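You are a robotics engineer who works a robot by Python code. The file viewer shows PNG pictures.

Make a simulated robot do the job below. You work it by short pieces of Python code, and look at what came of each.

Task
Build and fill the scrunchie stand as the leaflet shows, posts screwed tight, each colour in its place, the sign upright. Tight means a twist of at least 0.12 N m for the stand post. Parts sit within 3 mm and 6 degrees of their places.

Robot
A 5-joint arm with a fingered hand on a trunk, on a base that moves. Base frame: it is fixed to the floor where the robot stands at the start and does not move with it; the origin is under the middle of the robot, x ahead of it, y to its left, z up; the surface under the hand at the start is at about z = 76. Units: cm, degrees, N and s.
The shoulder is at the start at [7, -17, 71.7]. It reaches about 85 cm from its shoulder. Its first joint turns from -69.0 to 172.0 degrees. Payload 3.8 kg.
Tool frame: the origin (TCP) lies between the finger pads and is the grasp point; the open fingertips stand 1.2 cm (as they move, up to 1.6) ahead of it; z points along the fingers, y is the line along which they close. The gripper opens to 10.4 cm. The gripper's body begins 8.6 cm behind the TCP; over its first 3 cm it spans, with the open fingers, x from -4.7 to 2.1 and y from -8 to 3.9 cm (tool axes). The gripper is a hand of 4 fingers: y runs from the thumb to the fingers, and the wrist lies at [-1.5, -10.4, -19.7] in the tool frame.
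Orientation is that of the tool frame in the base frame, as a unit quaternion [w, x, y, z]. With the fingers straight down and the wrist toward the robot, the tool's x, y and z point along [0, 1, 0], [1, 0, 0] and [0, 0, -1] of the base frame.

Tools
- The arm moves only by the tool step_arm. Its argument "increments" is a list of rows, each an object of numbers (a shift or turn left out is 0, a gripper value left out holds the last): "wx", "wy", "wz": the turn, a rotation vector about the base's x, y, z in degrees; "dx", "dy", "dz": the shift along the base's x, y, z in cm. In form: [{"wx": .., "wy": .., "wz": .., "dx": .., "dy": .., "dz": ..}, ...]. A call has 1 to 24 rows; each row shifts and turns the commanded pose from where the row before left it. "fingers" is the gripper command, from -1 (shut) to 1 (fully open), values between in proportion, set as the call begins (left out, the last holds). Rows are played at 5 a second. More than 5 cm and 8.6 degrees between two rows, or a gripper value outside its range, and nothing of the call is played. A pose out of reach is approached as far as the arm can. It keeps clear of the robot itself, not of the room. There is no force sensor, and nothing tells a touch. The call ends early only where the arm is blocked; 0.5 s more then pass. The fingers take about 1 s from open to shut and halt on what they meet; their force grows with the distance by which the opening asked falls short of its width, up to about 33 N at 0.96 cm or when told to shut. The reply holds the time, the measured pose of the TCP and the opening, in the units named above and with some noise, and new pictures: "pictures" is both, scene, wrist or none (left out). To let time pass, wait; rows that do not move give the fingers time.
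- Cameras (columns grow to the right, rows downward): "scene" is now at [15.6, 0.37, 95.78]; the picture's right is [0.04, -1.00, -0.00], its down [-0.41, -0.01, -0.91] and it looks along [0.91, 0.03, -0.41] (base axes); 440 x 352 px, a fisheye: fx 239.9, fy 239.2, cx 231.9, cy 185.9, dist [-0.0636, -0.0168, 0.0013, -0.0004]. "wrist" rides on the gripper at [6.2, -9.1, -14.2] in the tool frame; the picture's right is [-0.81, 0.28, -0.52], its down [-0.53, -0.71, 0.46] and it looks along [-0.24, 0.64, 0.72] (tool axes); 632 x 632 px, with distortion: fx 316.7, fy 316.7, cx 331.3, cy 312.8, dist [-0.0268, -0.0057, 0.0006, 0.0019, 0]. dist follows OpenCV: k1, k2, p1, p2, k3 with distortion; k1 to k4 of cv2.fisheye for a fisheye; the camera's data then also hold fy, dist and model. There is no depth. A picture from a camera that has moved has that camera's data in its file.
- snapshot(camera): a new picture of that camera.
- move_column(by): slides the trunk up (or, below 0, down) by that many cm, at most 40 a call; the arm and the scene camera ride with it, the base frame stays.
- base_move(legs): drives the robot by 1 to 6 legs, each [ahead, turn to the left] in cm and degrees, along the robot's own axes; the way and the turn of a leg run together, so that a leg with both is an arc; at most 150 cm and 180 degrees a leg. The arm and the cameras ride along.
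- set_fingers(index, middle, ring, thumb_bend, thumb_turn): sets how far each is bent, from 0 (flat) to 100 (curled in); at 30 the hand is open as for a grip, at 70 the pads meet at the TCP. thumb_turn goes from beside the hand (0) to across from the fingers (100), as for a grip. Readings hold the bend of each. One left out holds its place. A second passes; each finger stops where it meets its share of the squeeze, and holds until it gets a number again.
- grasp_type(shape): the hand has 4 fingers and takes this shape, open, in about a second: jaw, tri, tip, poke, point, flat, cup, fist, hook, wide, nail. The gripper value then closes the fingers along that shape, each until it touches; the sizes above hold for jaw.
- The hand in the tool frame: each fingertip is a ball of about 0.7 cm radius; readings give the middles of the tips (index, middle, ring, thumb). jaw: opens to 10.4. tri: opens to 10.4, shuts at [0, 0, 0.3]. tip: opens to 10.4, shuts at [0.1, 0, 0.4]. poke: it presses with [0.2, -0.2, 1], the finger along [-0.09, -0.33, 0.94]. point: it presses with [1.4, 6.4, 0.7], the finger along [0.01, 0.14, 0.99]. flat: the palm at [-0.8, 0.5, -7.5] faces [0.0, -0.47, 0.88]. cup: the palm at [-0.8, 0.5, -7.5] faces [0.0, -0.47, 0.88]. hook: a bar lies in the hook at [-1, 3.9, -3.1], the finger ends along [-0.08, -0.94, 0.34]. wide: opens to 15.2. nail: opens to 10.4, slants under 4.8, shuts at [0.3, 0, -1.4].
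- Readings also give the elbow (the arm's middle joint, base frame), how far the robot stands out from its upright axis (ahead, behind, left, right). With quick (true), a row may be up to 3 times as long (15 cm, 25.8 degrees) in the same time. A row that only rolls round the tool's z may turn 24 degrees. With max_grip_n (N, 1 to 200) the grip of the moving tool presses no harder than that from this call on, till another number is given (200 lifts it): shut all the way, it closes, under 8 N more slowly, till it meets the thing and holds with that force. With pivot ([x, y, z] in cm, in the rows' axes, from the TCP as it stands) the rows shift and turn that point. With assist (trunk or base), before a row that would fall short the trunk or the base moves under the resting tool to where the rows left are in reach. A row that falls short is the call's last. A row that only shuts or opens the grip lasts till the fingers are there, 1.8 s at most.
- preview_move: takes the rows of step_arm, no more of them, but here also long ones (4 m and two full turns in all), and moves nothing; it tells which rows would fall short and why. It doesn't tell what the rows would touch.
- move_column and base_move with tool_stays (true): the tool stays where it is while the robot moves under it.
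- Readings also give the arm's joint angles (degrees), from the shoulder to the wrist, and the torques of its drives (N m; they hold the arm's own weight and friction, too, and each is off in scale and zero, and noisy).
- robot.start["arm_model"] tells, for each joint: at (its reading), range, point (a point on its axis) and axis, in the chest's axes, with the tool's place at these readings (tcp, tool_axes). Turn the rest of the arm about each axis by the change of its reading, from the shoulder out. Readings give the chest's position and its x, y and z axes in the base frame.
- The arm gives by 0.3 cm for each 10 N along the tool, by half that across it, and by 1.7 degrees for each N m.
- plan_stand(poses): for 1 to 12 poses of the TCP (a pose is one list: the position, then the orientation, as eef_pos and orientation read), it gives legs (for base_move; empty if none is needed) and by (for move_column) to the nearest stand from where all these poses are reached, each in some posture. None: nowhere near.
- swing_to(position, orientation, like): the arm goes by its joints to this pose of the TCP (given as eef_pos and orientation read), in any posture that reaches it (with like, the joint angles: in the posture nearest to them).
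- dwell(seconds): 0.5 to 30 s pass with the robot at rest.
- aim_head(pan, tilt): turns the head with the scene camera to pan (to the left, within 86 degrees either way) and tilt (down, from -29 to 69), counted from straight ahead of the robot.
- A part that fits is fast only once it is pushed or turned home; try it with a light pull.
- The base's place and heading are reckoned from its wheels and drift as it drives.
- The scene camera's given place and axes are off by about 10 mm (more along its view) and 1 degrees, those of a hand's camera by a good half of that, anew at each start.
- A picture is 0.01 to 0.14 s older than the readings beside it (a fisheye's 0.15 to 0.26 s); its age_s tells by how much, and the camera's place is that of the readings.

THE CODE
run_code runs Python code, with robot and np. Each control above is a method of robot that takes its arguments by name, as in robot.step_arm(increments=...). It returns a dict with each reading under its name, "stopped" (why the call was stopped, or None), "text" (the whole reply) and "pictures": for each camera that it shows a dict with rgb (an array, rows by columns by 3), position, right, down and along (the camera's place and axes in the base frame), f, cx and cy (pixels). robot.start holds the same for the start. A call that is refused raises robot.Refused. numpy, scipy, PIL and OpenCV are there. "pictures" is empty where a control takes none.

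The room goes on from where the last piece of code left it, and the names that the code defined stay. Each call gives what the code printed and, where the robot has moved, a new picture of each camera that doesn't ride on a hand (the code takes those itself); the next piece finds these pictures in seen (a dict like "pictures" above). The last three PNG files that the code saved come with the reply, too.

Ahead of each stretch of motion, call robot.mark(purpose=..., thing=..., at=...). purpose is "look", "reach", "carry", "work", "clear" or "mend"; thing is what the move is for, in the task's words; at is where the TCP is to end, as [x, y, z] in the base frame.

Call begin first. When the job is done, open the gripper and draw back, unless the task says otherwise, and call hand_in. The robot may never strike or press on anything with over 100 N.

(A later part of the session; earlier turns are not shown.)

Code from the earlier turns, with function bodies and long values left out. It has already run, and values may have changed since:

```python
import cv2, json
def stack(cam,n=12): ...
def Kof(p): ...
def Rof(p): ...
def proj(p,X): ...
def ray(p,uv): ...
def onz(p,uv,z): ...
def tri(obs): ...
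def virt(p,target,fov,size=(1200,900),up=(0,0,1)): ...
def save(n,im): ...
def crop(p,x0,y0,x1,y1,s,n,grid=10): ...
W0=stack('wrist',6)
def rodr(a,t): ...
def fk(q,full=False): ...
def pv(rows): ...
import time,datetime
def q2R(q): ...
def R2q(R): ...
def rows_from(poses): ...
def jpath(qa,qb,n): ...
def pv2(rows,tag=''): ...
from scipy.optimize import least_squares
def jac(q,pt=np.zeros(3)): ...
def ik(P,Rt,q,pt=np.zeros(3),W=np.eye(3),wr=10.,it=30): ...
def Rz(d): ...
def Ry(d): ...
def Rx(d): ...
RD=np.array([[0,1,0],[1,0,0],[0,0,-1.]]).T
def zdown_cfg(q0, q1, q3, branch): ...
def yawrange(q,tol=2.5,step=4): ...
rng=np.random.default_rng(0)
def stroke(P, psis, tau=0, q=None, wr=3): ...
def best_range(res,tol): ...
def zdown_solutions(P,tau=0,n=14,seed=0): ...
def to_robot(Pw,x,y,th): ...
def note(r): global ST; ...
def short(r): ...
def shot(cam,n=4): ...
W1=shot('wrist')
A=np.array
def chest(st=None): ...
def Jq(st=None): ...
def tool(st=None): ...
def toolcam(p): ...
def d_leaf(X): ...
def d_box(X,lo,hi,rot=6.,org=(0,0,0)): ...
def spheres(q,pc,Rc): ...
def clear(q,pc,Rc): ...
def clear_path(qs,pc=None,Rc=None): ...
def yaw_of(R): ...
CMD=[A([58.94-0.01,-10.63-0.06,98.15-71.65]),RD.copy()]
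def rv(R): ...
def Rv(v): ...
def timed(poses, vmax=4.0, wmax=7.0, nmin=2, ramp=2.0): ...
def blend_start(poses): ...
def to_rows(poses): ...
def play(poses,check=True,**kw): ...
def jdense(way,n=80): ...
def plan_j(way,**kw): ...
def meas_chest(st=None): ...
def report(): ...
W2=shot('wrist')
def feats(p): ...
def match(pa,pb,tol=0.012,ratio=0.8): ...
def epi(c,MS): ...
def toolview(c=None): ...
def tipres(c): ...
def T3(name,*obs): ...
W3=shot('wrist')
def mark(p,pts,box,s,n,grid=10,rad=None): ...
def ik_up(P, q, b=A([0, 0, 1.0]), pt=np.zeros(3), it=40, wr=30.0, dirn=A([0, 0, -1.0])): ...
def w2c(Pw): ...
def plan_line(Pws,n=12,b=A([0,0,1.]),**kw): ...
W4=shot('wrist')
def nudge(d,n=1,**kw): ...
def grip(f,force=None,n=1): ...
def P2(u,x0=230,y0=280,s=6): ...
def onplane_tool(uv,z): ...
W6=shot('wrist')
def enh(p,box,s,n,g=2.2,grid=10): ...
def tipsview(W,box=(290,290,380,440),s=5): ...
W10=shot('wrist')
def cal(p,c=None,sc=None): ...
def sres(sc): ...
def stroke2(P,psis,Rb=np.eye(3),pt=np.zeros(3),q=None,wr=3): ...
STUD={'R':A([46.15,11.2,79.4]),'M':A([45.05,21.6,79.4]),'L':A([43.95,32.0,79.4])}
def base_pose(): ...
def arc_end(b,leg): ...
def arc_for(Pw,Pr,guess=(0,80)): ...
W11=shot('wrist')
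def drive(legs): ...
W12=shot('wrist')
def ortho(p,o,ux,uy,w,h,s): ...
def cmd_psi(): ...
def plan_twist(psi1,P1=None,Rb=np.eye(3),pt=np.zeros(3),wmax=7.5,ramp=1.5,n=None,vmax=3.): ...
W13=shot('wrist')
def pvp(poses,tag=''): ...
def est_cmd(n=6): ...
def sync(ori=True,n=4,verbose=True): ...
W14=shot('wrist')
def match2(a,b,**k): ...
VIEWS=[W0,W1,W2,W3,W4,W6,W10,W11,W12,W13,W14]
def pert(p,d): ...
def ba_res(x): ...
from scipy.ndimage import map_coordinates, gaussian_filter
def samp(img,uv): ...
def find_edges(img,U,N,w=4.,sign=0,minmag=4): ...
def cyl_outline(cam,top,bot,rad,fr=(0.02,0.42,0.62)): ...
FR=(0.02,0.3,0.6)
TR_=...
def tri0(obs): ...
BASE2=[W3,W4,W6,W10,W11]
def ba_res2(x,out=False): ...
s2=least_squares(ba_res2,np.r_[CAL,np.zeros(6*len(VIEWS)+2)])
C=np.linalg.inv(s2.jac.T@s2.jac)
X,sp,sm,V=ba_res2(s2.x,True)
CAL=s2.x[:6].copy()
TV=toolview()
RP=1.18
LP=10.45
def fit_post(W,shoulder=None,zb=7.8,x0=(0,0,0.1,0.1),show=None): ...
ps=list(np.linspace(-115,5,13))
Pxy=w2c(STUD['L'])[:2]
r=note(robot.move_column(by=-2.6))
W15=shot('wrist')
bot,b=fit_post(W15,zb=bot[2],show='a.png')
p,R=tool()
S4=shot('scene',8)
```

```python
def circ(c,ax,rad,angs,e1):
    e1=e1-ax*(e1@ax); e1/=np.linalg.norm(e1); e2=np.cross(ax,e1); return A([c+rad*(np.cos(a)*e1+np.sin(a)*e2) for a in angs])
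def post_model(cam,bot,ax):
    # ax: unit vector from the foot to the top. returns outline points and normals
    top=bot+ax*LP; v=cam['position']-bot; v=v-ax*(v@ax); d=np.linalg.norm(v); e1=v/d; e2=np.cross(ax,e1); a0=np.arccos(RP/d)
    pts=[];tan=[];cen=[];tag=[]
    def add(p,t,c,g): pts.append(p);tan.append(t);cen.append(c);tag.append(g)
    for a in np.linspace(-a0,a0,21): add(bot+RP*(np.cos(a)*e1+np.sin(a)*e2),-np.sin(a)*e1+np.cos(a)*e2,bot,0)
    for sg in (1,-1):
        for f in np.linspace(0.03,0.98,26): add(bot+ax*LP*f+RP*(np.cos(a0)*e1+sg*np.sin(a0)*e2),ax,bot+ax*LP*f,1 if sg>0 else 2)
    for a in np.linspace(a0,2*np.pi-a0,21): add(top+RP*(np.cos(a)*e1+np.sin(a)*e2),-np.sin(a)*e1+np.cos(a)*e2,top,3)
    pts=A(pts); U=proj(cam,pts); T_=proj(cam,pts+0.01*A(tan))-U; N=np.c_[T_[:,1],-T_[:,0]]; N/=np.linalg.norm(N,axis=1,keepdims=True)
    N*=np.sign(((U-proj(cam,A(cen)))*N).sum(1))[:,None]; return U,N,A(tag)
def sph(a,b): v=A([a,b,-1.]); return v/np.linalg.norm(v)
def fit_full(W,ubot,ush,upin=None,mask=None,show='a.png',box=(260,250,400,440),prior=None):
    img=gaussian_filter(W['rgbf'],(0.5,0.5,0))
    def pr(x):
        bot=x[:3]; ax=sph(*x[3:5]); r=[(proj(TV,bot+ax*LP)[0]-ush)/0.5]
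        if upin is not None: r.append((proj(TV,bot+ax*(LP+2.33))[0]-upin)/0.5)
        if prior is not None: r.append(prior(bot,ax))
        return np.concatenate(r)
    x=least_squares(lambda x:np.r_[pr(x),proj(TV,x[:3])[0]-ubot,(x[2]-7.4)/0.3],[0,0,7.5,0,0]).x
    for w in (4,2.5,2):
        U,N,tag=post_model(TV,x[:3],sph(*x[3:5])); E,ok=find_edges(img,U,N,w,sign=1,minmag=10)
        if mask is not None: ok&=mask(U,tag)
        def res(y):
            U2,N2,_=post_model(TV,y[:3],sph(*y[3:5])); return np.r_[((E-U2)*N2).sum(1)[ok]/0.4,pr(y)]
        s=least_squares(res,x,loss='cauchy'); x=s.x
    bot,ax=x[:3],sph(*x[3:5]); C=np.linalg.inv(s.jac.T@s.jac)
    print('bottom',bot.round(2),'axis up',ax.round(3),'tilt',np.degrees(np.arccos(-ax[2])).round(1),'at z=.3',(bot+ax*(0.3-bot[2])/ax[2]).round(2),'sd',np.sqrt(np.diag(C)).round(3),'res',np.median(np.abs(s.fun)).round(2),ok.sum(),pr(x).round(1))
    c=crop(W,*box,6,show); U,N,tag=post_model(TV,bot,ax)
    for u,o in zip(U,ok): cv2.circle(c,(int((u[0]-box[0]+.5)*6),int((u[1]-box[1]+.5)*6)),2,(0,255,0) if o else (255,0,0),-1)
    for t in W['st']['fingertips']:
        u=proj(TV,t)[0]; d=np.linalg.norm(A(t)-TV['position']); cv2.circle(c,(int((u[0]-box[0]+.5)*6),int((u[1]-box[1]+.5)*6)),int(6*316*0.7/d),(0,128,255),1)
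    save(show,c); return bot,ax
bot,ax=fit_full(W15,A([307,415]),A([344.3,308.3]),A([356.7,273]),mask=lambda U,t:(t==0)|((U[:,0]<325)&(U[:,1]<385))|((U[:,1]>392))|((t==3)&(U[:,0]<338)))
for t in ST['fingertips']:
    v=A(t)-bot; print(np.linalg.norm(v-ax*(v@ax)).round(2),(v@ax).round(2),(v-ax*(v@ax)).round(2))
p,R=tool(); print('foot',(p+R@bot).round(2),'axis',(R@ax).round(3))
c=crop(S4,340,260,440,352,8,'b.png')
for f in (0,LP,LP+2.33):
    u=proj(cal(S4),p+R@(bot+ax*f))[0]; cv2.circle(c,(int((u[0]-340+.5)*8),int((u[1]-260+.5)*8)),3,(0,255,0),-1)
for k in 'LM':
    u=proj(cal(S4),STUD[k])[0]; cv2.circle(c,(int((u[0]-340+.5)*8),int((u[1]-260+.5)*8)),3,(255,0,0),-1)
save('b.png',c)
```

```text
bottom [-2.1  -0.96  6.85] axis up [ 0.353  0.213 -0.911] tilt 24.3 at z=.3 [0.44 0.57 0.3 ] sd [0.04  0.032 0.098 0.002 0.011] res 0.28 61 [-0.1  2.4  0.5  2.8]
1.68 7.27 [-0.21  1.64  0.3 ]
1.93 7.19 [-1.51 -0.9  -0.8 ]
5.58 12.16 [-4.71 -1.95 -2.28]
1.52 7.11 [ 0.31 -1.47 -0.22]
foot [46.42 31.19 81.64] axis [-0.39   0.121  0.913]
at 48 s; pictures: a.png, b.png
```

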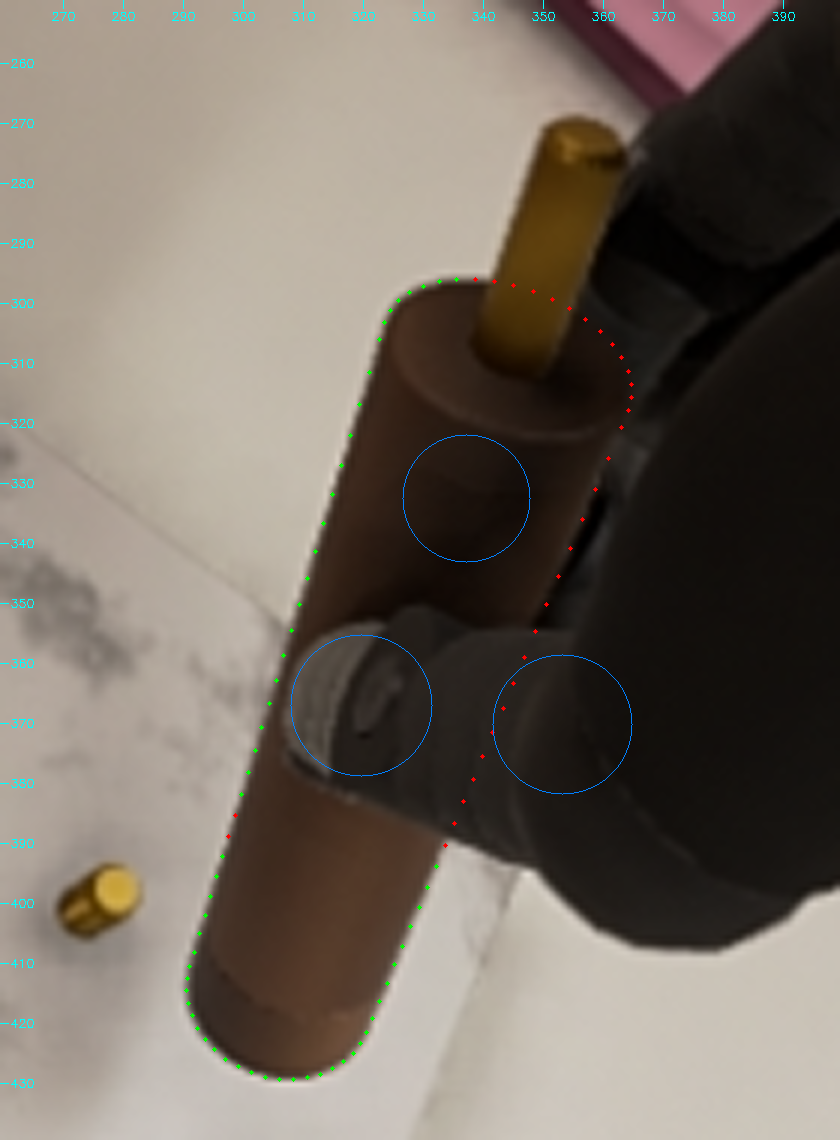

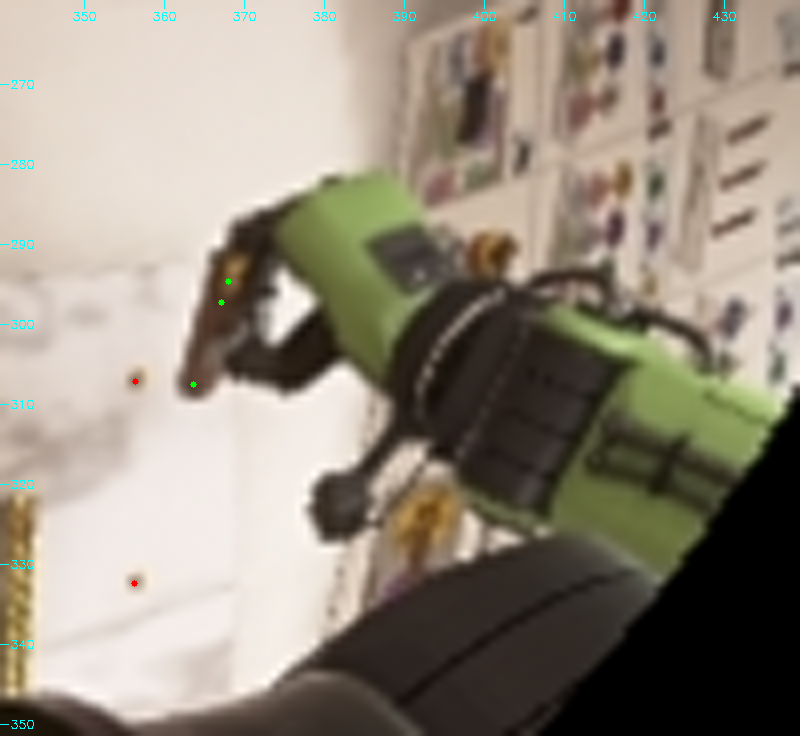

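```python
p,R=tool(); cS=cal(S4)
bot,ax=fit_full(W15,A([307,415]),A([344.3,309]),A([356.7,273.5]),mask=lambda U,t:(t==0)|((U[:,0]<325)&(U[:,1]<385))|((U[:,1]>392))|((t==3)&(U[:,0]<338)),
   prior=lambda b_,a_:(proj(cS,p+R@(b_+a_*(LP+2.2)))[0]-A([368.7,292.3]))/0.5)
def Rb_of(ax):  # rotation such that tool R = Rz(psi) RD Rb has -ax pointing down
    b=-ax; v=np.cross(b,[0,0,1.]); return Rv(v/np.linalg.norm(v)*np.arccos(b[2]))
Rb=Rb_of(ax); print(Rb@(-ax))
Pf=w2c(STUD['L']+[0,0,1.5]); print(Pf, 'psi now',yaw_of(CMD[1]@Rb.T))
for dz in (-6,-3,0,3,6):
    res=stroke2(Pf+[0,0,dz],list(range(-130,51,10)),Rb=Rb,pt=bot)
    print(dz,[(r_[0],round(r_[1],1)) for r_ in res if r_[2]<0.3])
for r_ in stroke2(Pf,list(range(-130,51,20)),Rb=Rb,pt=bot): print(r_[0],round(r_[1],1),round(r_[2],2),r_[3].round(0))
```

```text
code48:6: RuntimeWarning: invalid value encountered in arccos
  top=bot+ax*LP; v=cam['position']-bot; v=v-ax*(v@ax); d=np.linalg.norm(v); e1=v/d; e2=np.cross(ax,e1); a0=np.arccos(RP/d)
bottom [-2.1  -0.96  6.85] axis up [ 0.353  0.214 -0.911] tilt 24.4 at z=.3 [0.44 0.58 0.3 ] sd [0.04  0.032 0.098 0.002 0.011] res 0.3 61 [-0.1  0.9  0.5  1.6 -1.5  5.1]
[-1.16098538e-16 -6.33871609e-17  1.00000000e+00]
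[ 28.49624417 -43.42375929 -57.83690758] psi now 2.5263939777340623
-6 [(-130, np.float64(19.3)), (-120, np.float64(20.1)), (-110, np.float64(20.5)), (-100, np.float64(20.5)), (-90, np.float64(20.1)), (-80, np.float64(19.4)), (-70, np.float64(18.3)), (-60, np.float64(16.9)), (-50, np.float64(15.0)), (-40, np.float64(12.5)), (-30, np.float64(8.8)), (-20, np.float64(3.4)), (-10, np.float64(3.8)), (0, np.float64(12.6)), (10, np.float64(22.0))]
-3 [(-130, np.float64(17.5)), (-120, np.float64(18.3)), (-110, np.float64(18.6)), (-100, np.float64(18.6)), (-90, np.float64(18.3)), (-80, np.float64(17.8)), (-70, np.float64(17.2)), (-60, np.float64(16.5)), (-50, np.float64(15.4)), (-40, np.float64(14.0)), (-30, np.float64(11.7)), (-20, np.float64(7.8)), (-10, np.float64(1.7)), (0, np.float64(6.1)), (10, np.float64(14.9))]
0 [(-130, np.float64(15.7)), (-120, np.float64(16.3)), (-110, np.float64(16.6)), (-100, np.float64(16.5)), (-90, np.float64(16.3)), (-80, np.float64(16.1)), (-70, np.float64(16.0)), (-60, np.float64(16.0)), (-50, np.float64(16.0)), (-40, np.float64(15.9)), (-30, np.float64(15.3)), (-20, np.float64(13.2)), (-10, np.float64(8.4)), (0, np.float64(1.4)), (10, np.float64(6.6)), (20, np.float64(14.9))]
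3 [(-130, np.float64(13.9)), (-120, np.float64(14.4)), (-110, np.float64(14.4)), (-100, np.float64(14.3)), (-90, np.float64(14.1)), (-80, np.float64(14.2)), (-70, np.float64(14.6)), (-30, np.float64(19.6)), (-20, np.float64(20.7)), (-10, np.float64(16.2)), (0, np.float64(9.4)), (10, np.float64(2.1)), (20, np.float64(5.3)), (30, np.float64(12.3)), (40, np.float64(18.6))]
6 [(-120, np.float64(12.3)), (-110, np.float64(12.2)), (-100, np.float64(11.9)), (-90, np.float64(11.7)), (-80, np.float64(12.0))]
-130 15.7 0.05 [ -16.   34.  106. -107.  141.]
-110 16.6 0.05 [-25.  39. 111. -93. 132.]
-90 16.3 0.05 [-33.  45. 113. -76. 124.]
-70 16.0 0.04 [-40.  52. 112. -60. 116.]
-50 16.0 0.04 [-45.  59. 110. -43. 108.]
-30 15.3 0.08 [-50.  66. 103. -21. 100.]
-10 8.4 0.07 [-48.  64.  87.  15.  88.]
10 6.6 0.07 [-48.  62.  84.  28.  64.]
30 21.7 0.83 [-51.  62.  84.  35.  41.]
50 34.8 1.53 [-59.  71.  98.  18.  24.]
at 48 s; pictures: a.png
```

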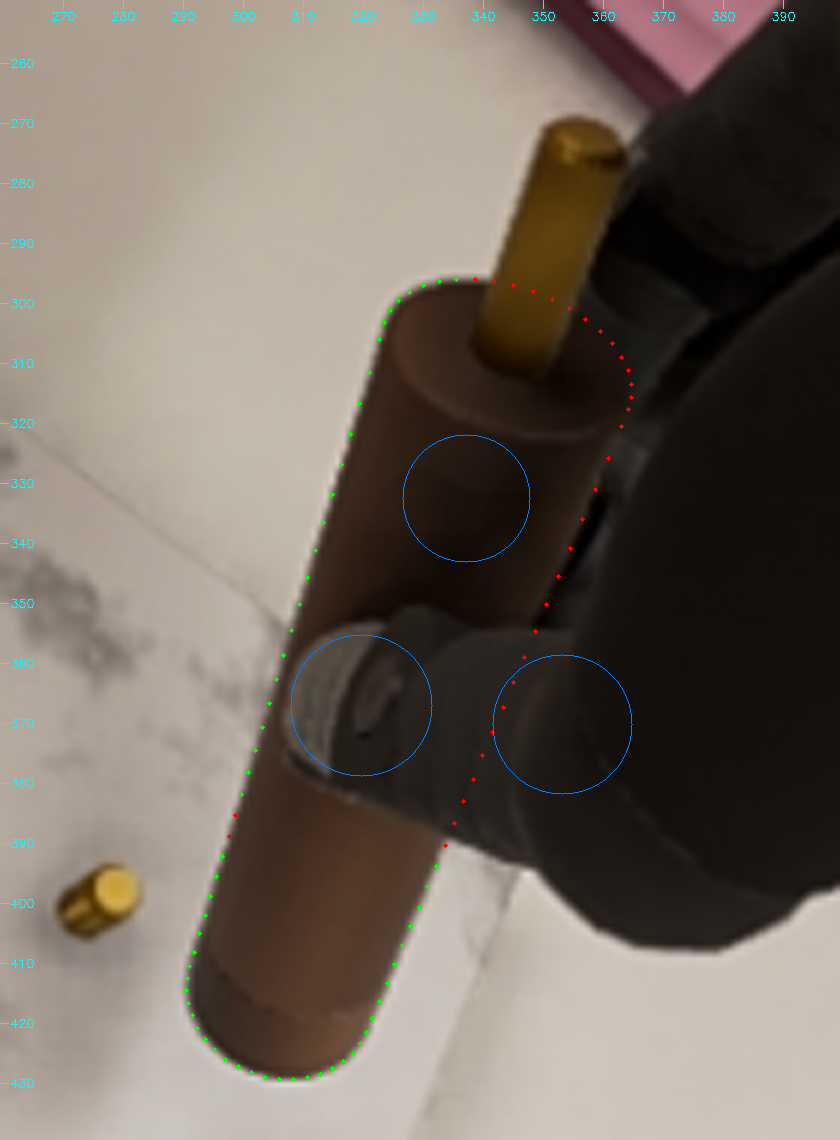

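```python
def plan_up(Pf,pt,b,n=20,**kw):
    # move the tool point pt to Pf (chest frame) and turn the tool axis b to straight down, yaw free
    P0=CMD[0]+CMD[1]@pt; d0=CMD[1]@b; q=Jq(); qs=[]; worst=[0,0]
    for s in np.linspace(0,1,n+1):
        d=d0*(1-s)+A([0,0,-1.])*s; d/=np.linalg.norm(d)
        q,ep,er=ik_up(P0+(A(Pf)-P0)*s,q,b=b,pt=pt,dirn=d); qs.append(q); worst=[max(worst[0],ep),max(worst[1],er)]
    print('IK worst',np.round(worst,2),'end q',q.round(1),'psi',round(yaw_of(fk(q)[1]),1))
    return qs,timed(blend_start([fk(q) for q in qs]),**kw)
robot.mark(purpose='mend',thing='stand post',at=[44.1,31.9,87])
sync()
qs,poses=plan_up(w2c(STUD['L']+[0,0,2.3]),bot,-ax,vmax=1.5,wmax=4); print(len(poses),clear_path(qs))
r=play(poses,fingers=-1,max_grip_n=15); short(r); print(r['fingertips']); sync()
W16=shot('wrist'); enh(W16,(250,250,420,470),5,'b.png')
MK=lambda U,t:(t==0)|((U[:,0]<325)&(U[:,1]<385))|((U[:,1]>392))|((t==3)&(U[:,0]<338))
```

```text
sync: cmd-mine [0. 0. 0.] meas-cmd [-0.1  -0.02  0.16]
IK worst [0. 0.] end q [-48.5  64.1  83.5  27.2  74.2] psi 2.2
9 {'leaf': 12.1, 'green': 9.9, 'upper': 13.4, 'wall': 33.9, 'table': 8.6}
t 49.8 stopped None pos [44.92, 31.43, 89.18] q [-0.193, -0.097, 0.972, 0.093] gap 1.23 bend [64.0, 70.0, 100.0, 65.0, 100.0] 
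  J [-48.3  63.9  83.1  27.5  74.3] T [0.06 9.22 2.45 0.6  0.2 ] robot [4.87, -1.92, 97.0] chest [4.45, -1.81, 138.9] [-0.124, 0.9923, 0.0001]
[[0.97, 1.49, 0.46], [-0.93, 0.8, 0.21], [-2.51, -0.32, -6.51], [-0.11, -1.5, 0.33]]
sync: cmd-mine [ 0.02 -0.17  0.11] meas-cmd [ 0.01 -0.16  0.03]
at 50 s; pictures: scene, b.png
```

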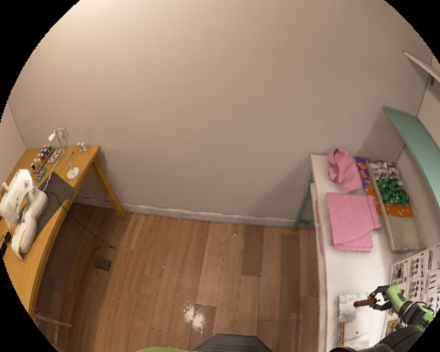

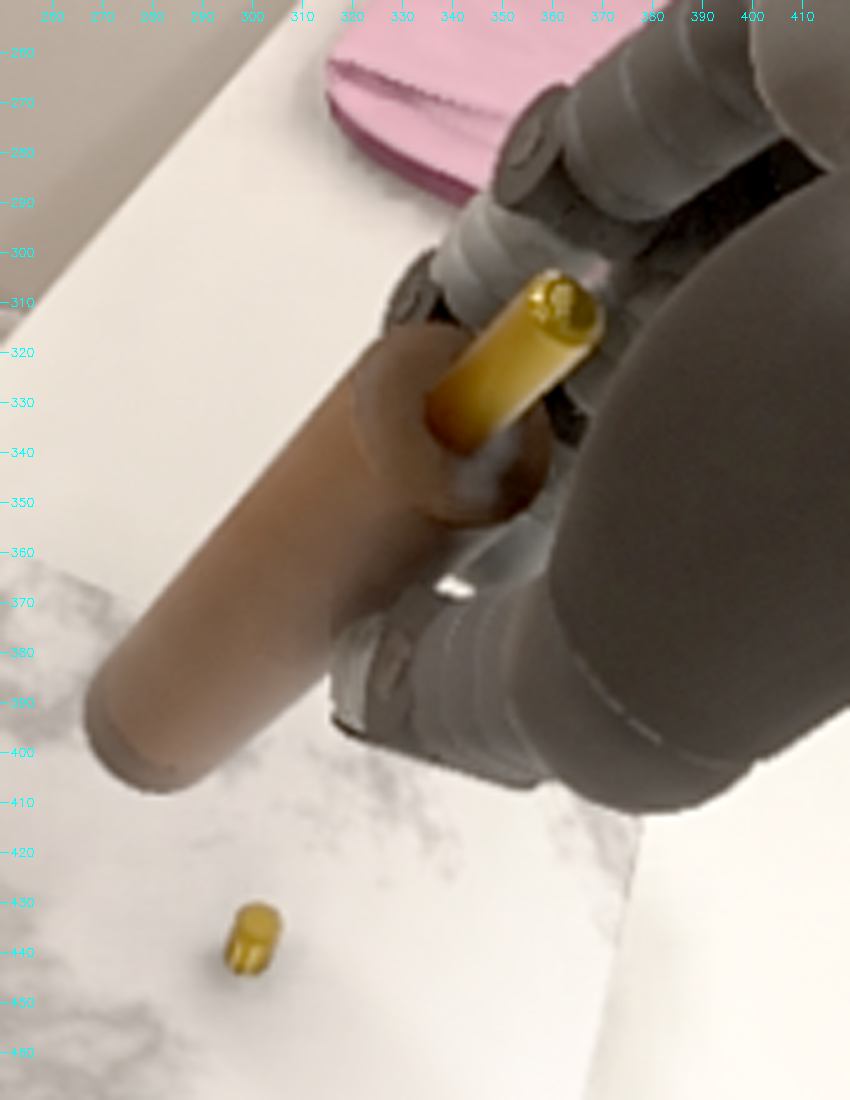

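```python
MK=lambda U,t:(t==0)|((t==1)|(t==2))&((U[:,0]<314))
bot,ax=fit_full(W16,A([281,392.5]),A([340.5,333.5]),A([362.8,311.5]),mask=MK,box=(255,280,395,450))
def tipdist(bot,ax,st=None):
    for t in (st or ST)['fingertips']:
        v=A(t)-bot; w=v-ax*(v@ax); print('   ',np.linalg.norm(w).round(2),(v@ax).round(2),w.round(2))
tipdist(bot,ax); p,R=tool(); print('foot',(p+R@bot).round(2),'axis',(R@ax).round(3))
print(onz(cal(W16),[301,433.3],STUD['L'][2]))
```

```text
bottom [ 0.17 -0.06  7.59] axis up [ 0.117 -0.033 -0.993] tilt 7.0 at z=.3 [ 1.03 -0.3   0.3 ] sd [0.022 0.032 0.085 0.002 0.004] res 0.25 56 [-0.   0.2 -0.  -0.3]
    1.78 7.12 [-0.03  1.78 -0.06]
    2.24 7.17 [-1.94  1.09 -0.26]
    4.31 13.69 [-4.28  0.19 -0.51]
    1.65 7.22 [-1.12 -1.2  -0.09]
foot [41.79 32.42 82.34] axis [ 0.29  -0.2    0.936]
[[44.08180046 31.87897495 79.65620053]]
at 50 s; pictures: a.png
```

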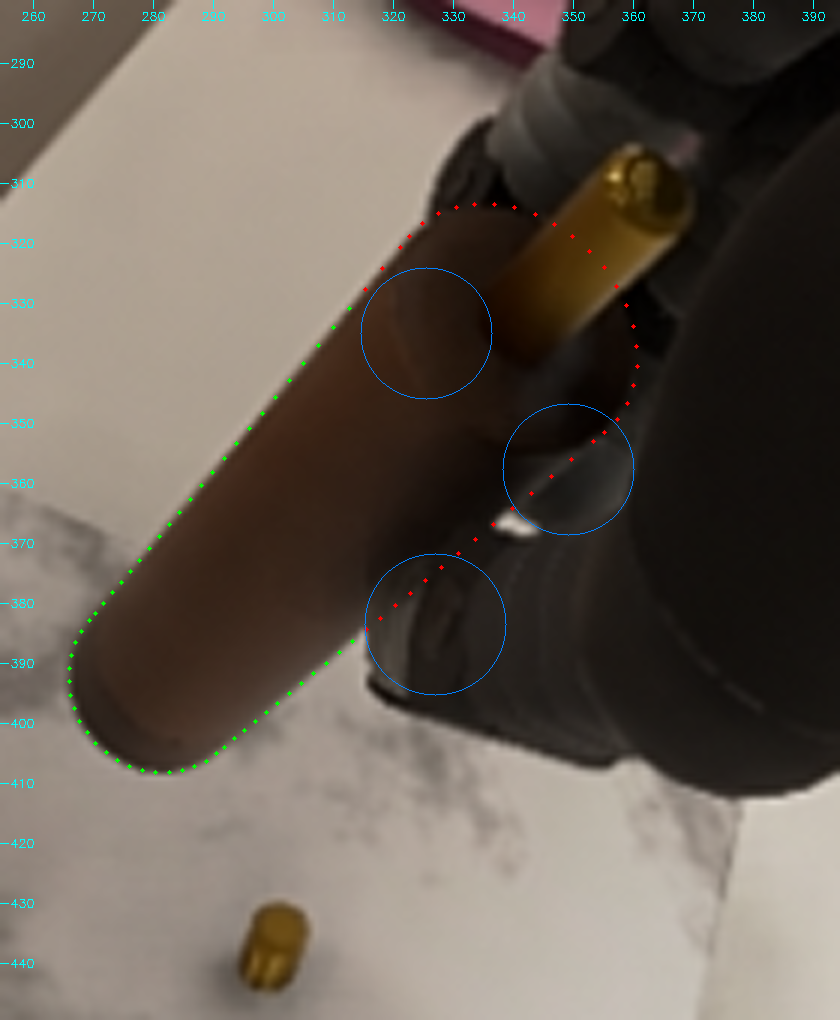

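```python
Rb=Rb_of(ax); Pf=w2c(STUD['L']); print(Pf)
for dz in (-3,-2,-1,0,1,2,3):
    res=stroke2(Pf+[0,0,dz],list(range(-120,21,10)),Rb=Rb,pt=bot)
    print(dz,[(r_[0],float(round(r_[1],1))) for r_ in res if r_[2]<0.3])
```

```text
[ 28.52858862 -43.59980173 -59.23074464]
-3 [(-120, 1.2), (-110, 1.8), (-100, 2.0), (-90, 1.9), (-80, 1.5), (-70, 1.0), (-60, 0.3), (-50, 0.5), (-40, 1.5), (-30, 2.9), (-20, 4.9), (-10, 7.6), (0, 11.2), (10, 15.6), (20, 20.8)]
-2 [(-120, 0.6), (-110, 1.2), (-100, 1.3), (-90, 1.2), (-80, 0.9), (-70, 0.5), (-60, 0.0), (-50, 0.6), (-40, 1.4), (-30, 2.4), (-20, 4.0), (-10, 6.4), (0, 9.6), (10, 13.7), (20, 18.6)]
-1 [(-120, 0.1), (-110, 0.5), (-100, 0.7), (-90, 0.6), (-80, 0.3), (-70, 0.0), (-60, 0.4), (-50, 0.7), (-40, 1.1), (-30, 1.8), (-20, 3.0), (-10, 4.9), (0, 7.8), (10, 11.6), (20, 16.2)]
0 [(-120, 0.5), (-110, 0.1), (-100, 0.0), (-90, 0.1), (-80, 0.3), (-70, 0.6), (-60, 0.8), (-50, 0.8), (-40, 0.8), (-30, 1.0), (-20, 1.8), (-10, 3.3), (0, 5.8), (10, 9.3), (20, 13.5)]
1 [(-120, 1.1), (-110, 0.7), (-100, 0.6), (-90, 0.8), (-80, 1.0), (-70, 1.2), (-60, 1.1), (-50, 0.8), (-40, 0.4), (-30, 0.1), (-20, 0.3), (-10, 1.3), (0, 3.5), (10, 6.6), (20, 10.5)]
2 [(-120, 1.7), (-110, 1.4), (-100, 1.3), (-90, 1.5), (-80, 1.7), (-70, 1.8), (-60, 1.5), (-50, 0.7), (-40, 0.2), (-30, 1.1), (-20, 1.6), (-10, 1.1), (0, 0.7), (10, 3.6), (20, 7.2)]
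3 [(-120, 2.3), (-110, 2.0), (-100, 2.0), (-90, 2.2), (-80, 2.4), (-70, 2.4), (-60, 1.8), (-50, 0.5), (-40, 1.1), (-30, 2.7), (-20, 3.9), (-10, 4.1), (0, 2.8), (10, 0.0), (20, 3.5)]
at 50 s; pictures: none, as the robot has not moved
```

```python
qt=[r_[3] for r_ in stroke2(Pf+[0,0,1.0],[-70,-50,-30,-12],Rb=Rb,pt=bot)][-1]
qs,poses=plan_j([qt],vmax=2,wmax=5.5,ramp=1.5); print(len(poses),[(p_+R_@bot-Pf).round(1).tolist() for p_,R_ in poses])
r=play(poses); short(r); print(r['fingertips'])
W17=shot('wrist'); 
def refit(W,bot,ax,**k):
    return fit_full(W,proj(TV,bot)[0],proj(TV,bot+ax*LP)[0],None,**k)
enh(W17,(250,280,400,450),6,'b.png'); sync()
```

```text
7 [[0.8, 2.4, 2.6], [0.9, 2.2, 2.3], [0.9, 1.7, 1.7], [0.9, 1.2, 1.2], [0.6, 0.7, 1.0], [0.2, 0.2, 1.0], [-0.0, -0.0, 1.0]]
t 51.4 stopped None pos [45.3, 32.08, 88.26] q [-0.059, 0.041, 0.997, -0.008] gap 0.25 bend [70.0, 70.0, 96.0, 69.0, 100.0] 
  J [-53.   71.2 101.9 -13.6  84.5] T [0.19 8.36 2.58 0.19 0.16] robot [4.87, -1.92, 97.0] chest [4.56, -1.81, 138.83] [-0.124, 0.9923, 0.0001]
[[0.92, 0.82, 0.44], [-0.88, 0.56, 0.41], [-2.53, -0.76, -5.62], [0.01, -0.76, 0.27]]
sync: cmd-mine [0.01 0.11 0.06] meas-cmd [ 0.09 -0.08  0.09]
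at 53 s; pictures: scene, b.png
```

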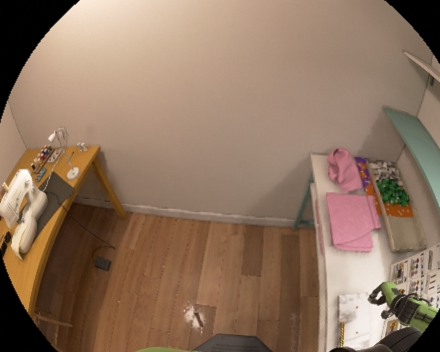

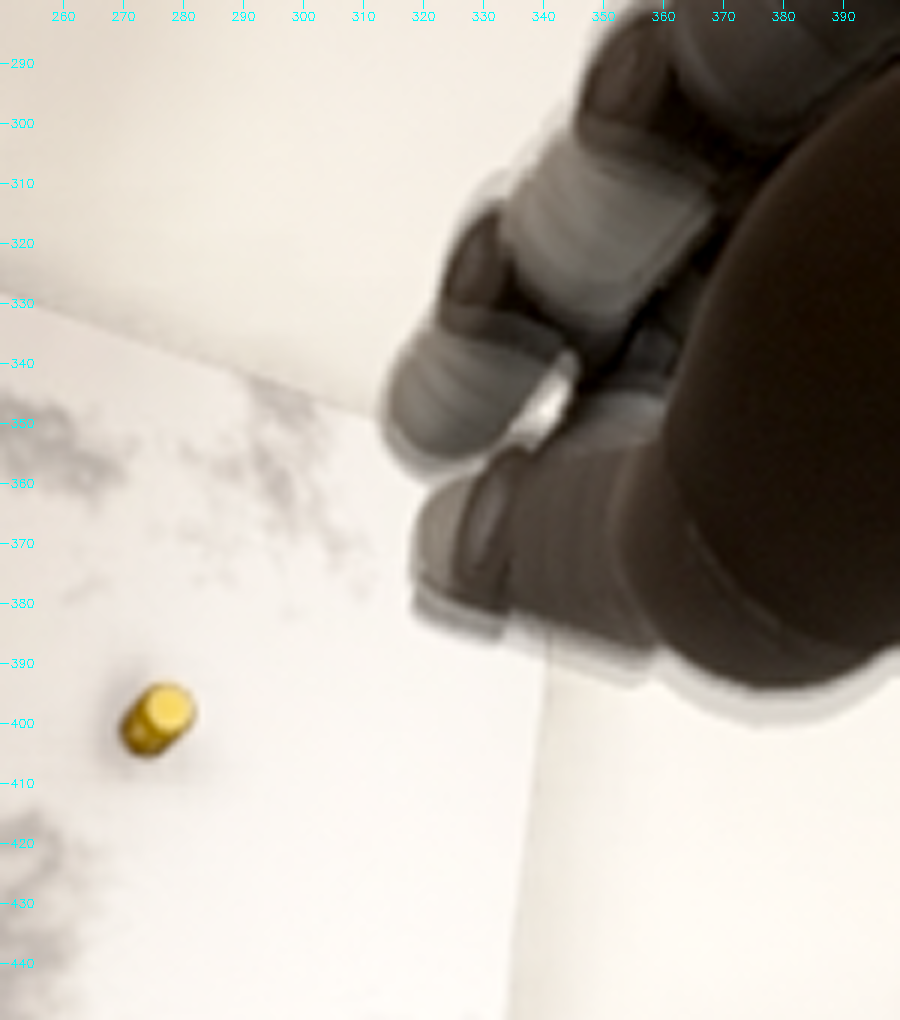

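```python
S5=shot('scene',10); W18=shot('wrist')
crop(S5,150,280,270,352,9,'a.png'); crop(W18,0,0,632,632,2,'b.png',20)
print(onz(cal(S5),[[195,313],[202,326]],1.2).round(1), base_pose())
```

```text
[[-27.8  33.4   1.2]
 [-21.   25.4   1.2]] (np.float64(4.56), np.float64(-1.81), 97.12288406573514)
at 57 s; pictures: a.png, b.png
```

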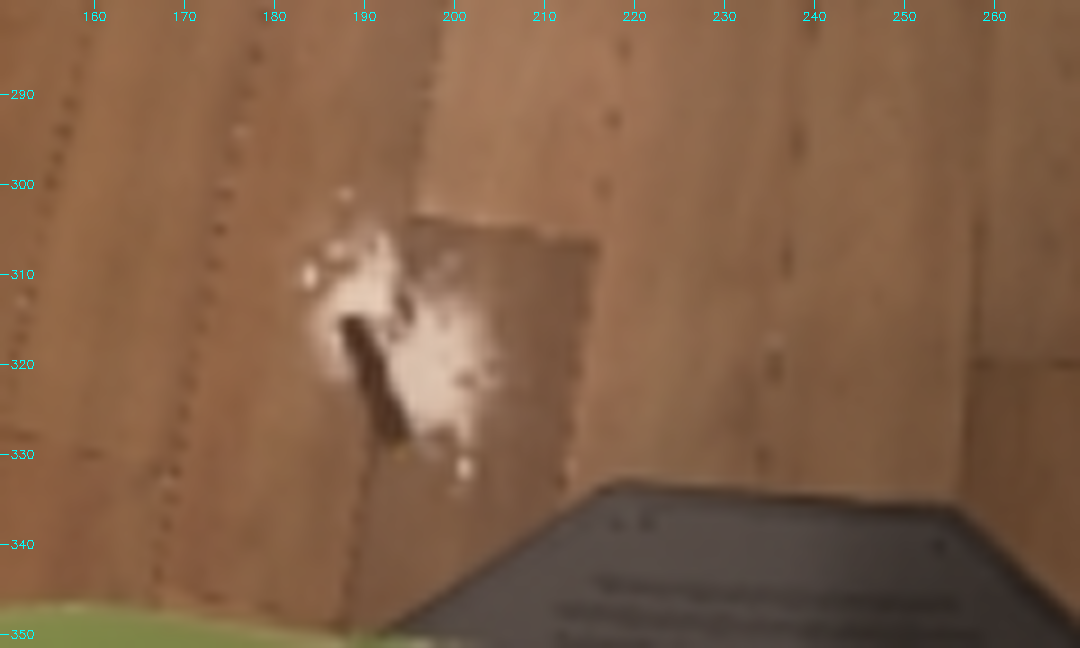

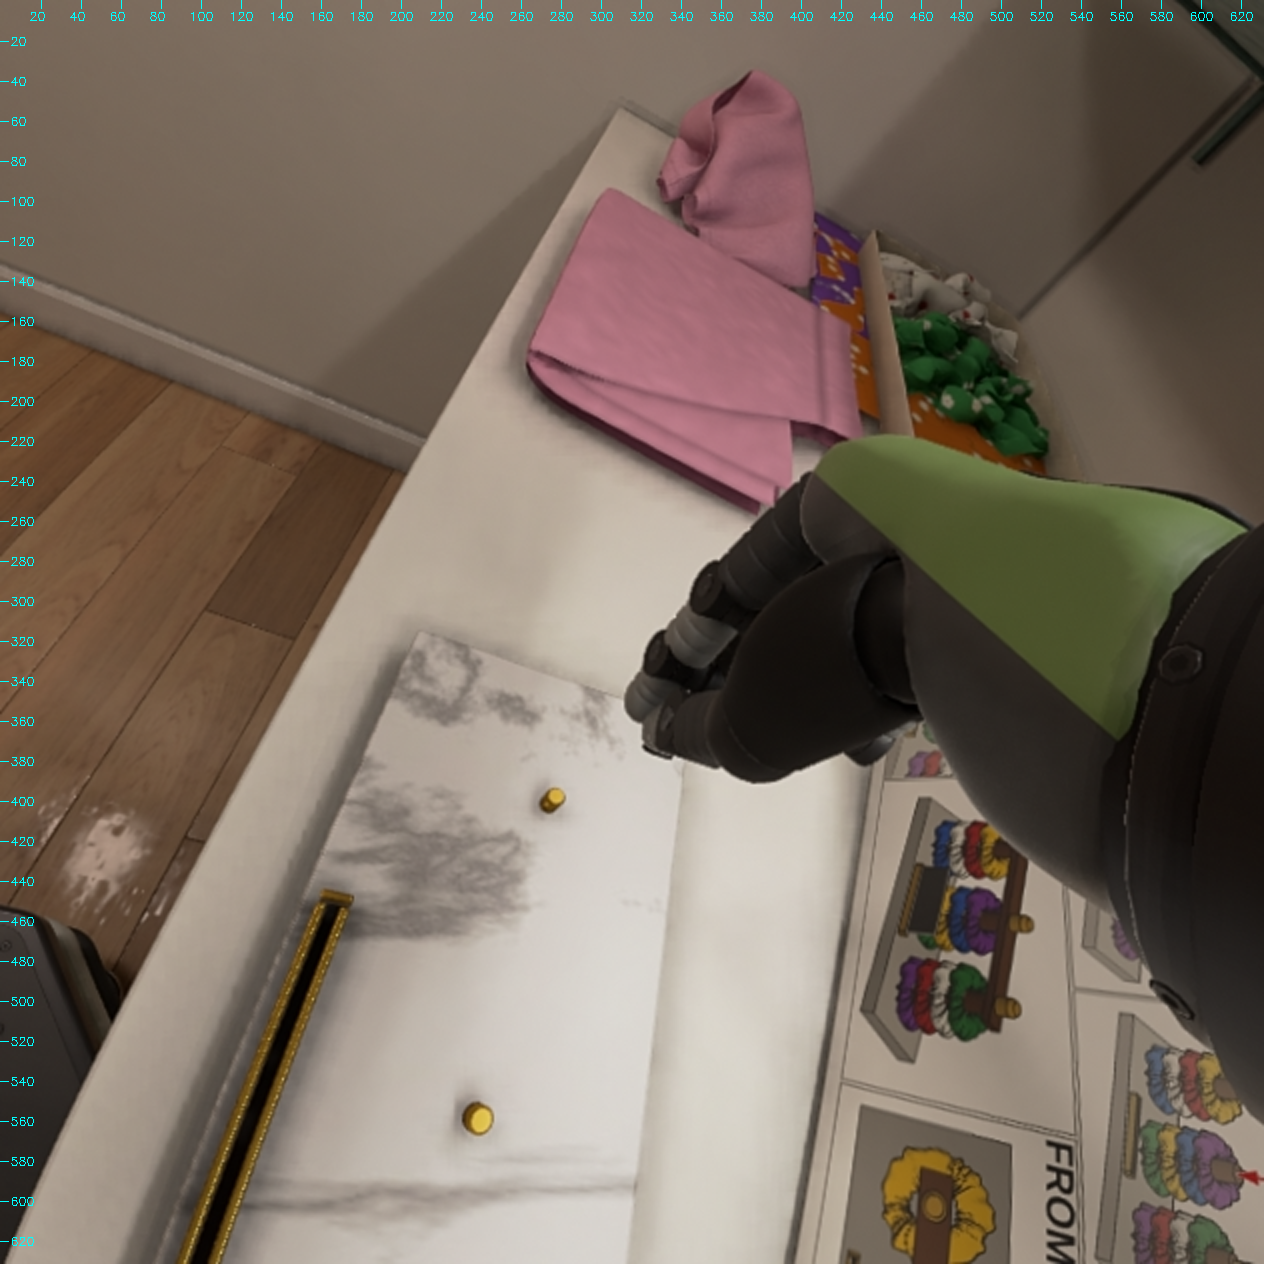

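```python
S6=shot('scene',10); crop(S6,170,300,220,345,18,'a.png',5); crop(S6,0,0,440,352,3,'b.png',20)
c=cal(S6)
print('desk legs',onz(c,[[126,220],[100,268],[50,345]],0).round(0),'desk top',onz(c,[[102,149],[62,225],[38,290],[28,340]],75).round(0),'wall',onz(c,[[150,217],[280,226]],0).round(0))
c=cal(W11); print('bin',onz(c,[[240,195]],0).round(0),'desk leg',onz(c,[[470,455]],0).round(0),'chair',onz(c,[[510,530],[530,617]],0).round(0),'wall',onz(c,[[120,95],[380,232]],0).round(0))
```

```text
desk legs [[-108.   92.    0.]
 [-112.   42.    0.]
 [-140.  -57.    0.]] desk top [[-102.   98.   75.]
 [ -94.   40.   75.]
 [ -91.   -1.   75.]
 [ -91.  -37.   75.]] wall [[-88. 100.   0.]
 [ 18. 115.   0.]]
bin [[  49. -162.    0.]] desk leg [[-95. -79.   0.]] chair [[-118.  -51.    0.]
 [-124.  -19.    0.]] wall [[ 115. -183.    0.]
 [ -34. -198.    0.]]
at 60 s; pictures: a.png, b.png
```

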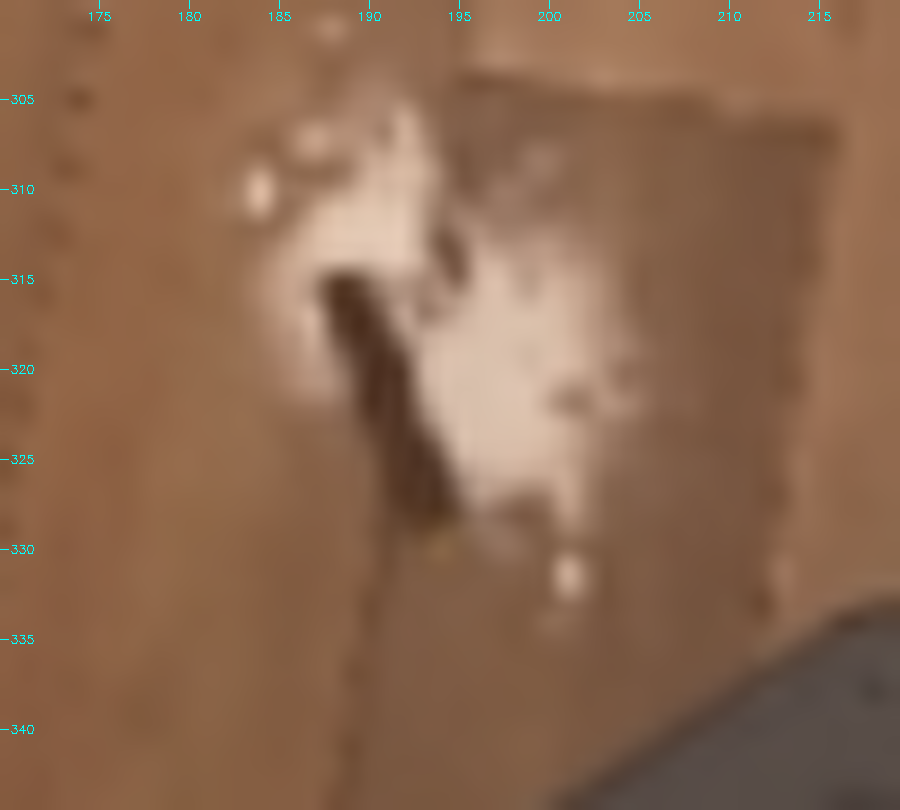

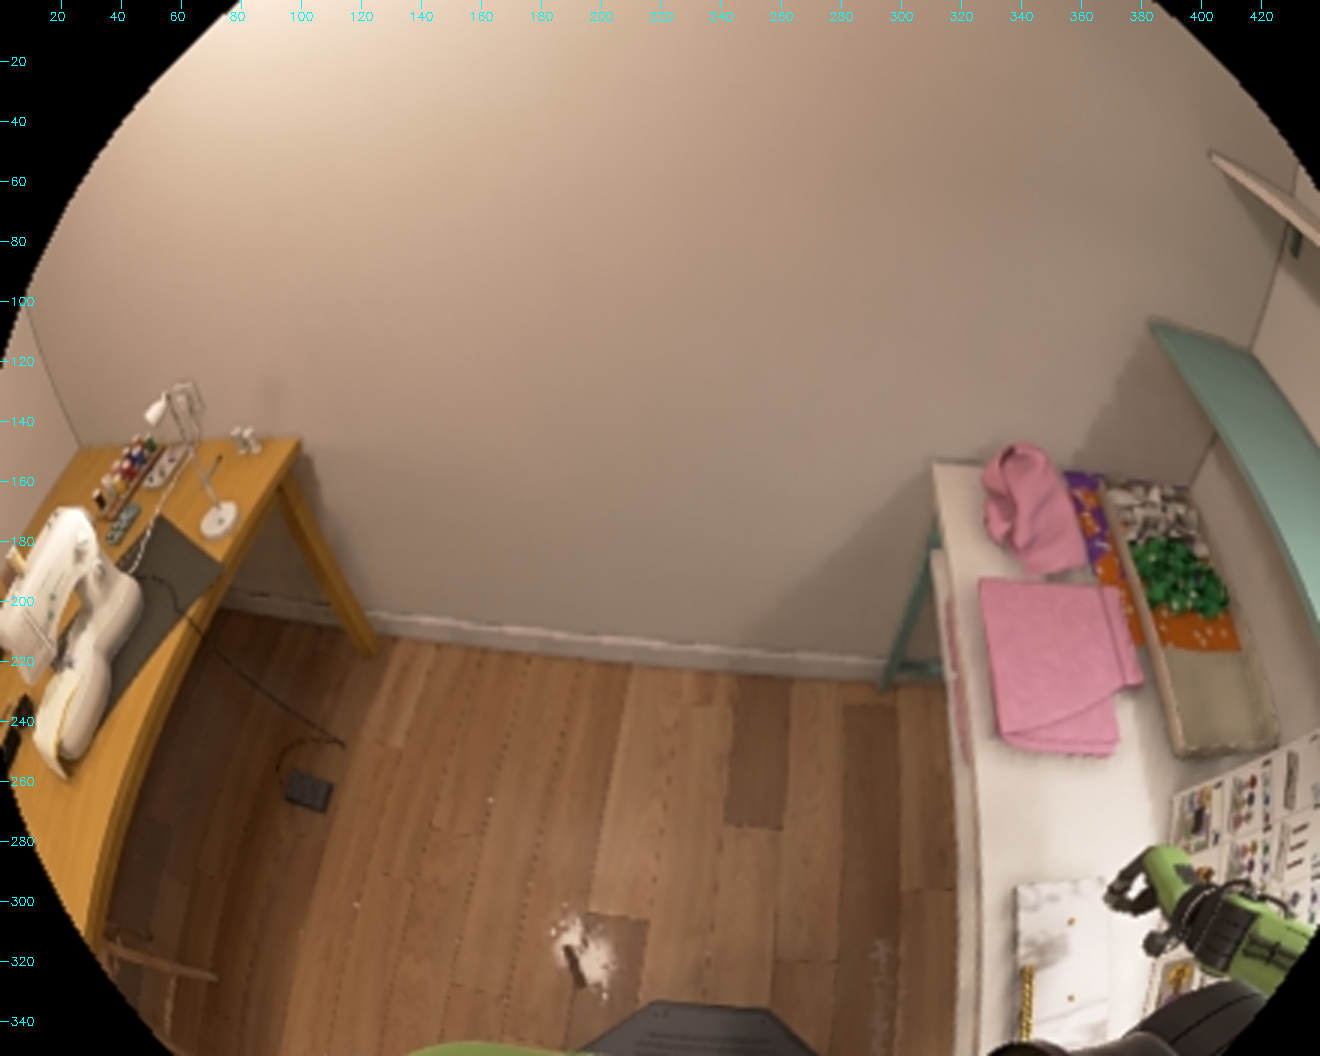

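```python
F,Sx=onz(cal(S6),[[188.7,314.7],[193.7,328.7]],1.2); u=(Sx-F)/np.linalg.norm(Sx-F); print(F.round(1),Sx.round(1),np.linalg.norm(Sx-F),np.degrees(np.arctan2(u[1],u[0])))
G=(F+Sx)/2+u*2.0; az=np.degrees(np.arctan2(u[1],u[0]))
cands=[]; t0=time.time()
while time.time()-t0<45:
    q=zdown_cfg(rng.uniform(-58,120),rng.uniform(-20,100),rng.uniform(12,135),rng.choice([-1,1]))
    if q is None: continue
    P,R=fk(q)
    if not(-58.5<P[2]<-53.8) or np.hypot(P[0],P[1])<43 or abs(q[3])>108: continue
    for opt,yw in (('A',az-90),('B',az+90)):
        th=(yw-yaw_of(R)+180-97)%360-180+97; c=G[:2]-(Rz(th)@P)[:2]
        edge=(35.5-0.105*c[1])-c[0]
        if edge>33 and c[0]>-55+0.0: cands.append((np.hypot(c[0]-4.5,c[1]+1.8)+0.3*abs(th-97),opt,c.round(0),round(th),P.round(0),round(yaw_of(R)),q.round(0)))
cands.sort(key=lambda x:x[0])
for o in 'AB':
    for c in [c for c in cands if c[1]==o][:10]: print(c)
```

```text
[-31.6  31.    1.2] [-25.8  22.    1.2] 10.711789388732413 -57.37863815175709
(np.float64(44.71267029924613), 'A', array([  4., -15.]), 203, array([ 13., -49., -58.]), 9, array([-57.,  56.,  79.,  18.,  48.]))
(np.float64(47.202673404172536), 'A', array([  1., -17.]), 203, array([ 11., -50., -58.]), 10, array([-58.,  54.,  74.,  23.,  46.]))
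(np.float64(49.462283805908044), 'A', array([  3., -19.]), 204, array([ 10., -52., -58.]), 9, array([-57.,  55.,  69.,  28.,  48.]))
(np.float64(50.50126320513475), 'A', array([  2., -20.]), 203, array([  9., -53., -58.]), 9, array([-57.,  55.,  67.,  30.,  48.]))
(np.float64(50.90850908891832), 'A', array([  2., -20.]), 205, array([  8., -53., -58.]), 8, array([-57.,  54.,  65.,  31.,  47.]))
(np.float64(51.711933127650425), 'A', array([  4., -21.]), 207, array([  8., -55., -58.]), 6, array([-56.,  54.,  62.,  32.,  49.]))
(np.float64(51.80122906582623), 'A', array([  1., -22.]), 202, array([  9., -54., -57.]), 11, array([-58.,  57.,  66.,  32.,  48.]))
(np.float64(52.054785879507705), 'A', array([  2., -21.]), 205, array([  8., -54., -58.]), 8, array([-57.,  54.,  63.,  33.,  48.]))
(np.float64(53.07285181862627), 'A', array([  3., -22.]), 207, array([  6., -55., -58.]), 6, array([-56.,  53.,  58.,  36.,  48.]))
(np.float64(53.746163103563376), 'A', array([  4., -24.]), 202, array([ 11., -57., -55.]), 11, array([-57.,  61.,  62.,  35.,  52.]))
(np.float64(43.198138009750735), 'B', array([  2., -21.]), 176, array([ 32., -44., -58.]), -144, array([   5.,   25.,   72., -106.,  135.]))
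(np.float64(43.23082945676138), 'B', array([ -1., -21.]), 175, array([ 30., -43., -58.]), -142, array([   1.,   25.,   77., -106.,  135.]))
(np.float64(44.38510325163013), 'B', array([ -0., -23.]), 174, array([ 32., -44., -57.]), -141, array([   4.,   26.,   75., -107.,  133.]))
(np.float64(44.95308143047633), 'B', array([  4., -23.]), 177, array([ 34., -46., -58.]), -145, array([  10.,   26.,   65., -104.,  133.]))
(np.float64(44.97769730667129), 'B', array([ -1., -23.]), 173, array([ 32., -45., -57.]), -141, array([   4.,   26.,   74., -106.,  132.]))
(np.float64(45.162278975959694), 'B', array([-11., -19.]), 170, array([ 24., -40., -58.]), -137, array([ -13.,   25.,   92., -107.,  137.]))
(np.float64(45.181604207874344), 'B', array([  0., -24.]), 174, array([ 33., -45., -56.]), -141, array([   6.,   27.,   74., -107.,  132.]))
(np.float64(46.459232874513745), 'B', array([-11., -21.]), 168, array([ 26., -42., -58.]), -136, array([ -10.,   26.,   89., -105.,  134.]))
(np.float64(46.76539019719992), 'B', array([-11., -22.]), 167, array([ 26., -42., -58.]), -135, array([  -9.,   27.,   89., -106.,  133.]))
(np.float64(46.89154112887717), 'B', array([-12., -22.]), 167, array([ 26., -42., -57.]), -134, array([ -10.,   27.,   91., -107.,  133.]))
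at 60 s; pictures: none, as the robot has not moved
```

```python
robot.mark(purpose='mend',thing='stand post (fell to the floor)',at=[float(G[0]),float(G[1]),1.4])
def legs_to(tgt,g=(-15,0,5,100)):
    b=base_pose()
    def res(x):
        e=arc_end(arc_end(b,x[:2]),x[2:]); return np.r_[e[0]-tgt[0],e[1]-tgt[1],(e[2]-tgt[2]+180)%360-180,1e-3*x[0],1e-3*x[2],2e-4*x[1]]
    x=least_squares(res,g).x; return [x[:2],x[2:]]
TH=202.; qg,ep,er=ik(A([13.5,-51.,-57.]),Rz(az-90+360-TH)@RD,[-57,56,79,18,48],wr=10); print(qg.round(1),ep,er)
qg,ep,er=ik_up(A([13.5,-51.,-57.]),qg); P,R=fk(qg); print(qg.round(1),ep,er,yaw_of(R))
TH=az-90+360-yaw_of(R); cpos=G[:2]-(Rz(TH)@P)[:2]; print(TH,cpos)
legs=legs_to([*cpos,TH]); print(legs)
pc,Rc=chest(); b0=base_pose()
for i,l in enumerate(legs):
    for f in np.linspace(0.25,1,4):
        x,y,th=arc_end(b0,l*f); print(round(x,1),round(y,1),round(th),(Rz(th)@CMD[0]+[x,y,pc[2]]).round(0),clear_path([Jq()],A([x,y,pc[2]]),Rz(th)))
    b0=arc_end(b0,l)
```

```text
[-57.6  58.6  75.4  22.2  49.9] 0.01569441961268023 [-0.13338274 -0.10530056 -0.0946059 ]
[-57.6  58.6  75.4  22.4  49.5] 3.368931813496301e-12 0.0 11.105712243824962
201.51564960441794 [  3.6616282  -17.70731421]
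[array([-15.09512382, -29.50780575]), array([ -1.96183384, 133.90057104])]
4.8 -5.6 90 [49. 23. 88.] {'leaf': 12.2, 'green': 15.9, 'upper': 14.2, 'wall': 37.0, 'table': 8.2}
4.5 -9.3 82 [52. 13. 88.] {'leaf': 8.0, 'green': 18.7, 'upper': 15.6, 'wall': 36.4, 'table': 8.2}
3.8 -13.0 75 [54.  3. 88.] {'leaf': 6.2, 'green': 23.9, 'upper': 18.0, 'wall': 35.7, 'table': 8.2}
2.6 -16.6 68 [55. -7. 88.] {'leaf': 13.2, 'green': 32.1, 'upper': 21.7, 'wall': 36.1, 'table': 8.2}
2.5 -17.1 101 [41. 19. 88.] {'leaf': 20.1, 'green': 22.9, 'upper': 16.9, 'wall': 40.4, 'table': 8.2}
2.8 -17.5 135 [15. 34. 88.] {'leaf': 39.1, 'green': 28.9, 'upper': 26.0, 'wall': 50.7, 'table': 18.5}
3.2 -17.7 168 [-15.  32.  88.] {'leaf': 61.3, 'green': 50.2, 'upper': 47.7, 'wall': 73.6, 'table': 41.1}
3.7 -17.7 202 [-39.  13.  88.] {'leaf': 83.4, 'green': 77.3, 'upper': 72.9, 'wall': 100.1, 'table': 62.3}
at 60 s; pictures: none, as the robot has not moved
```

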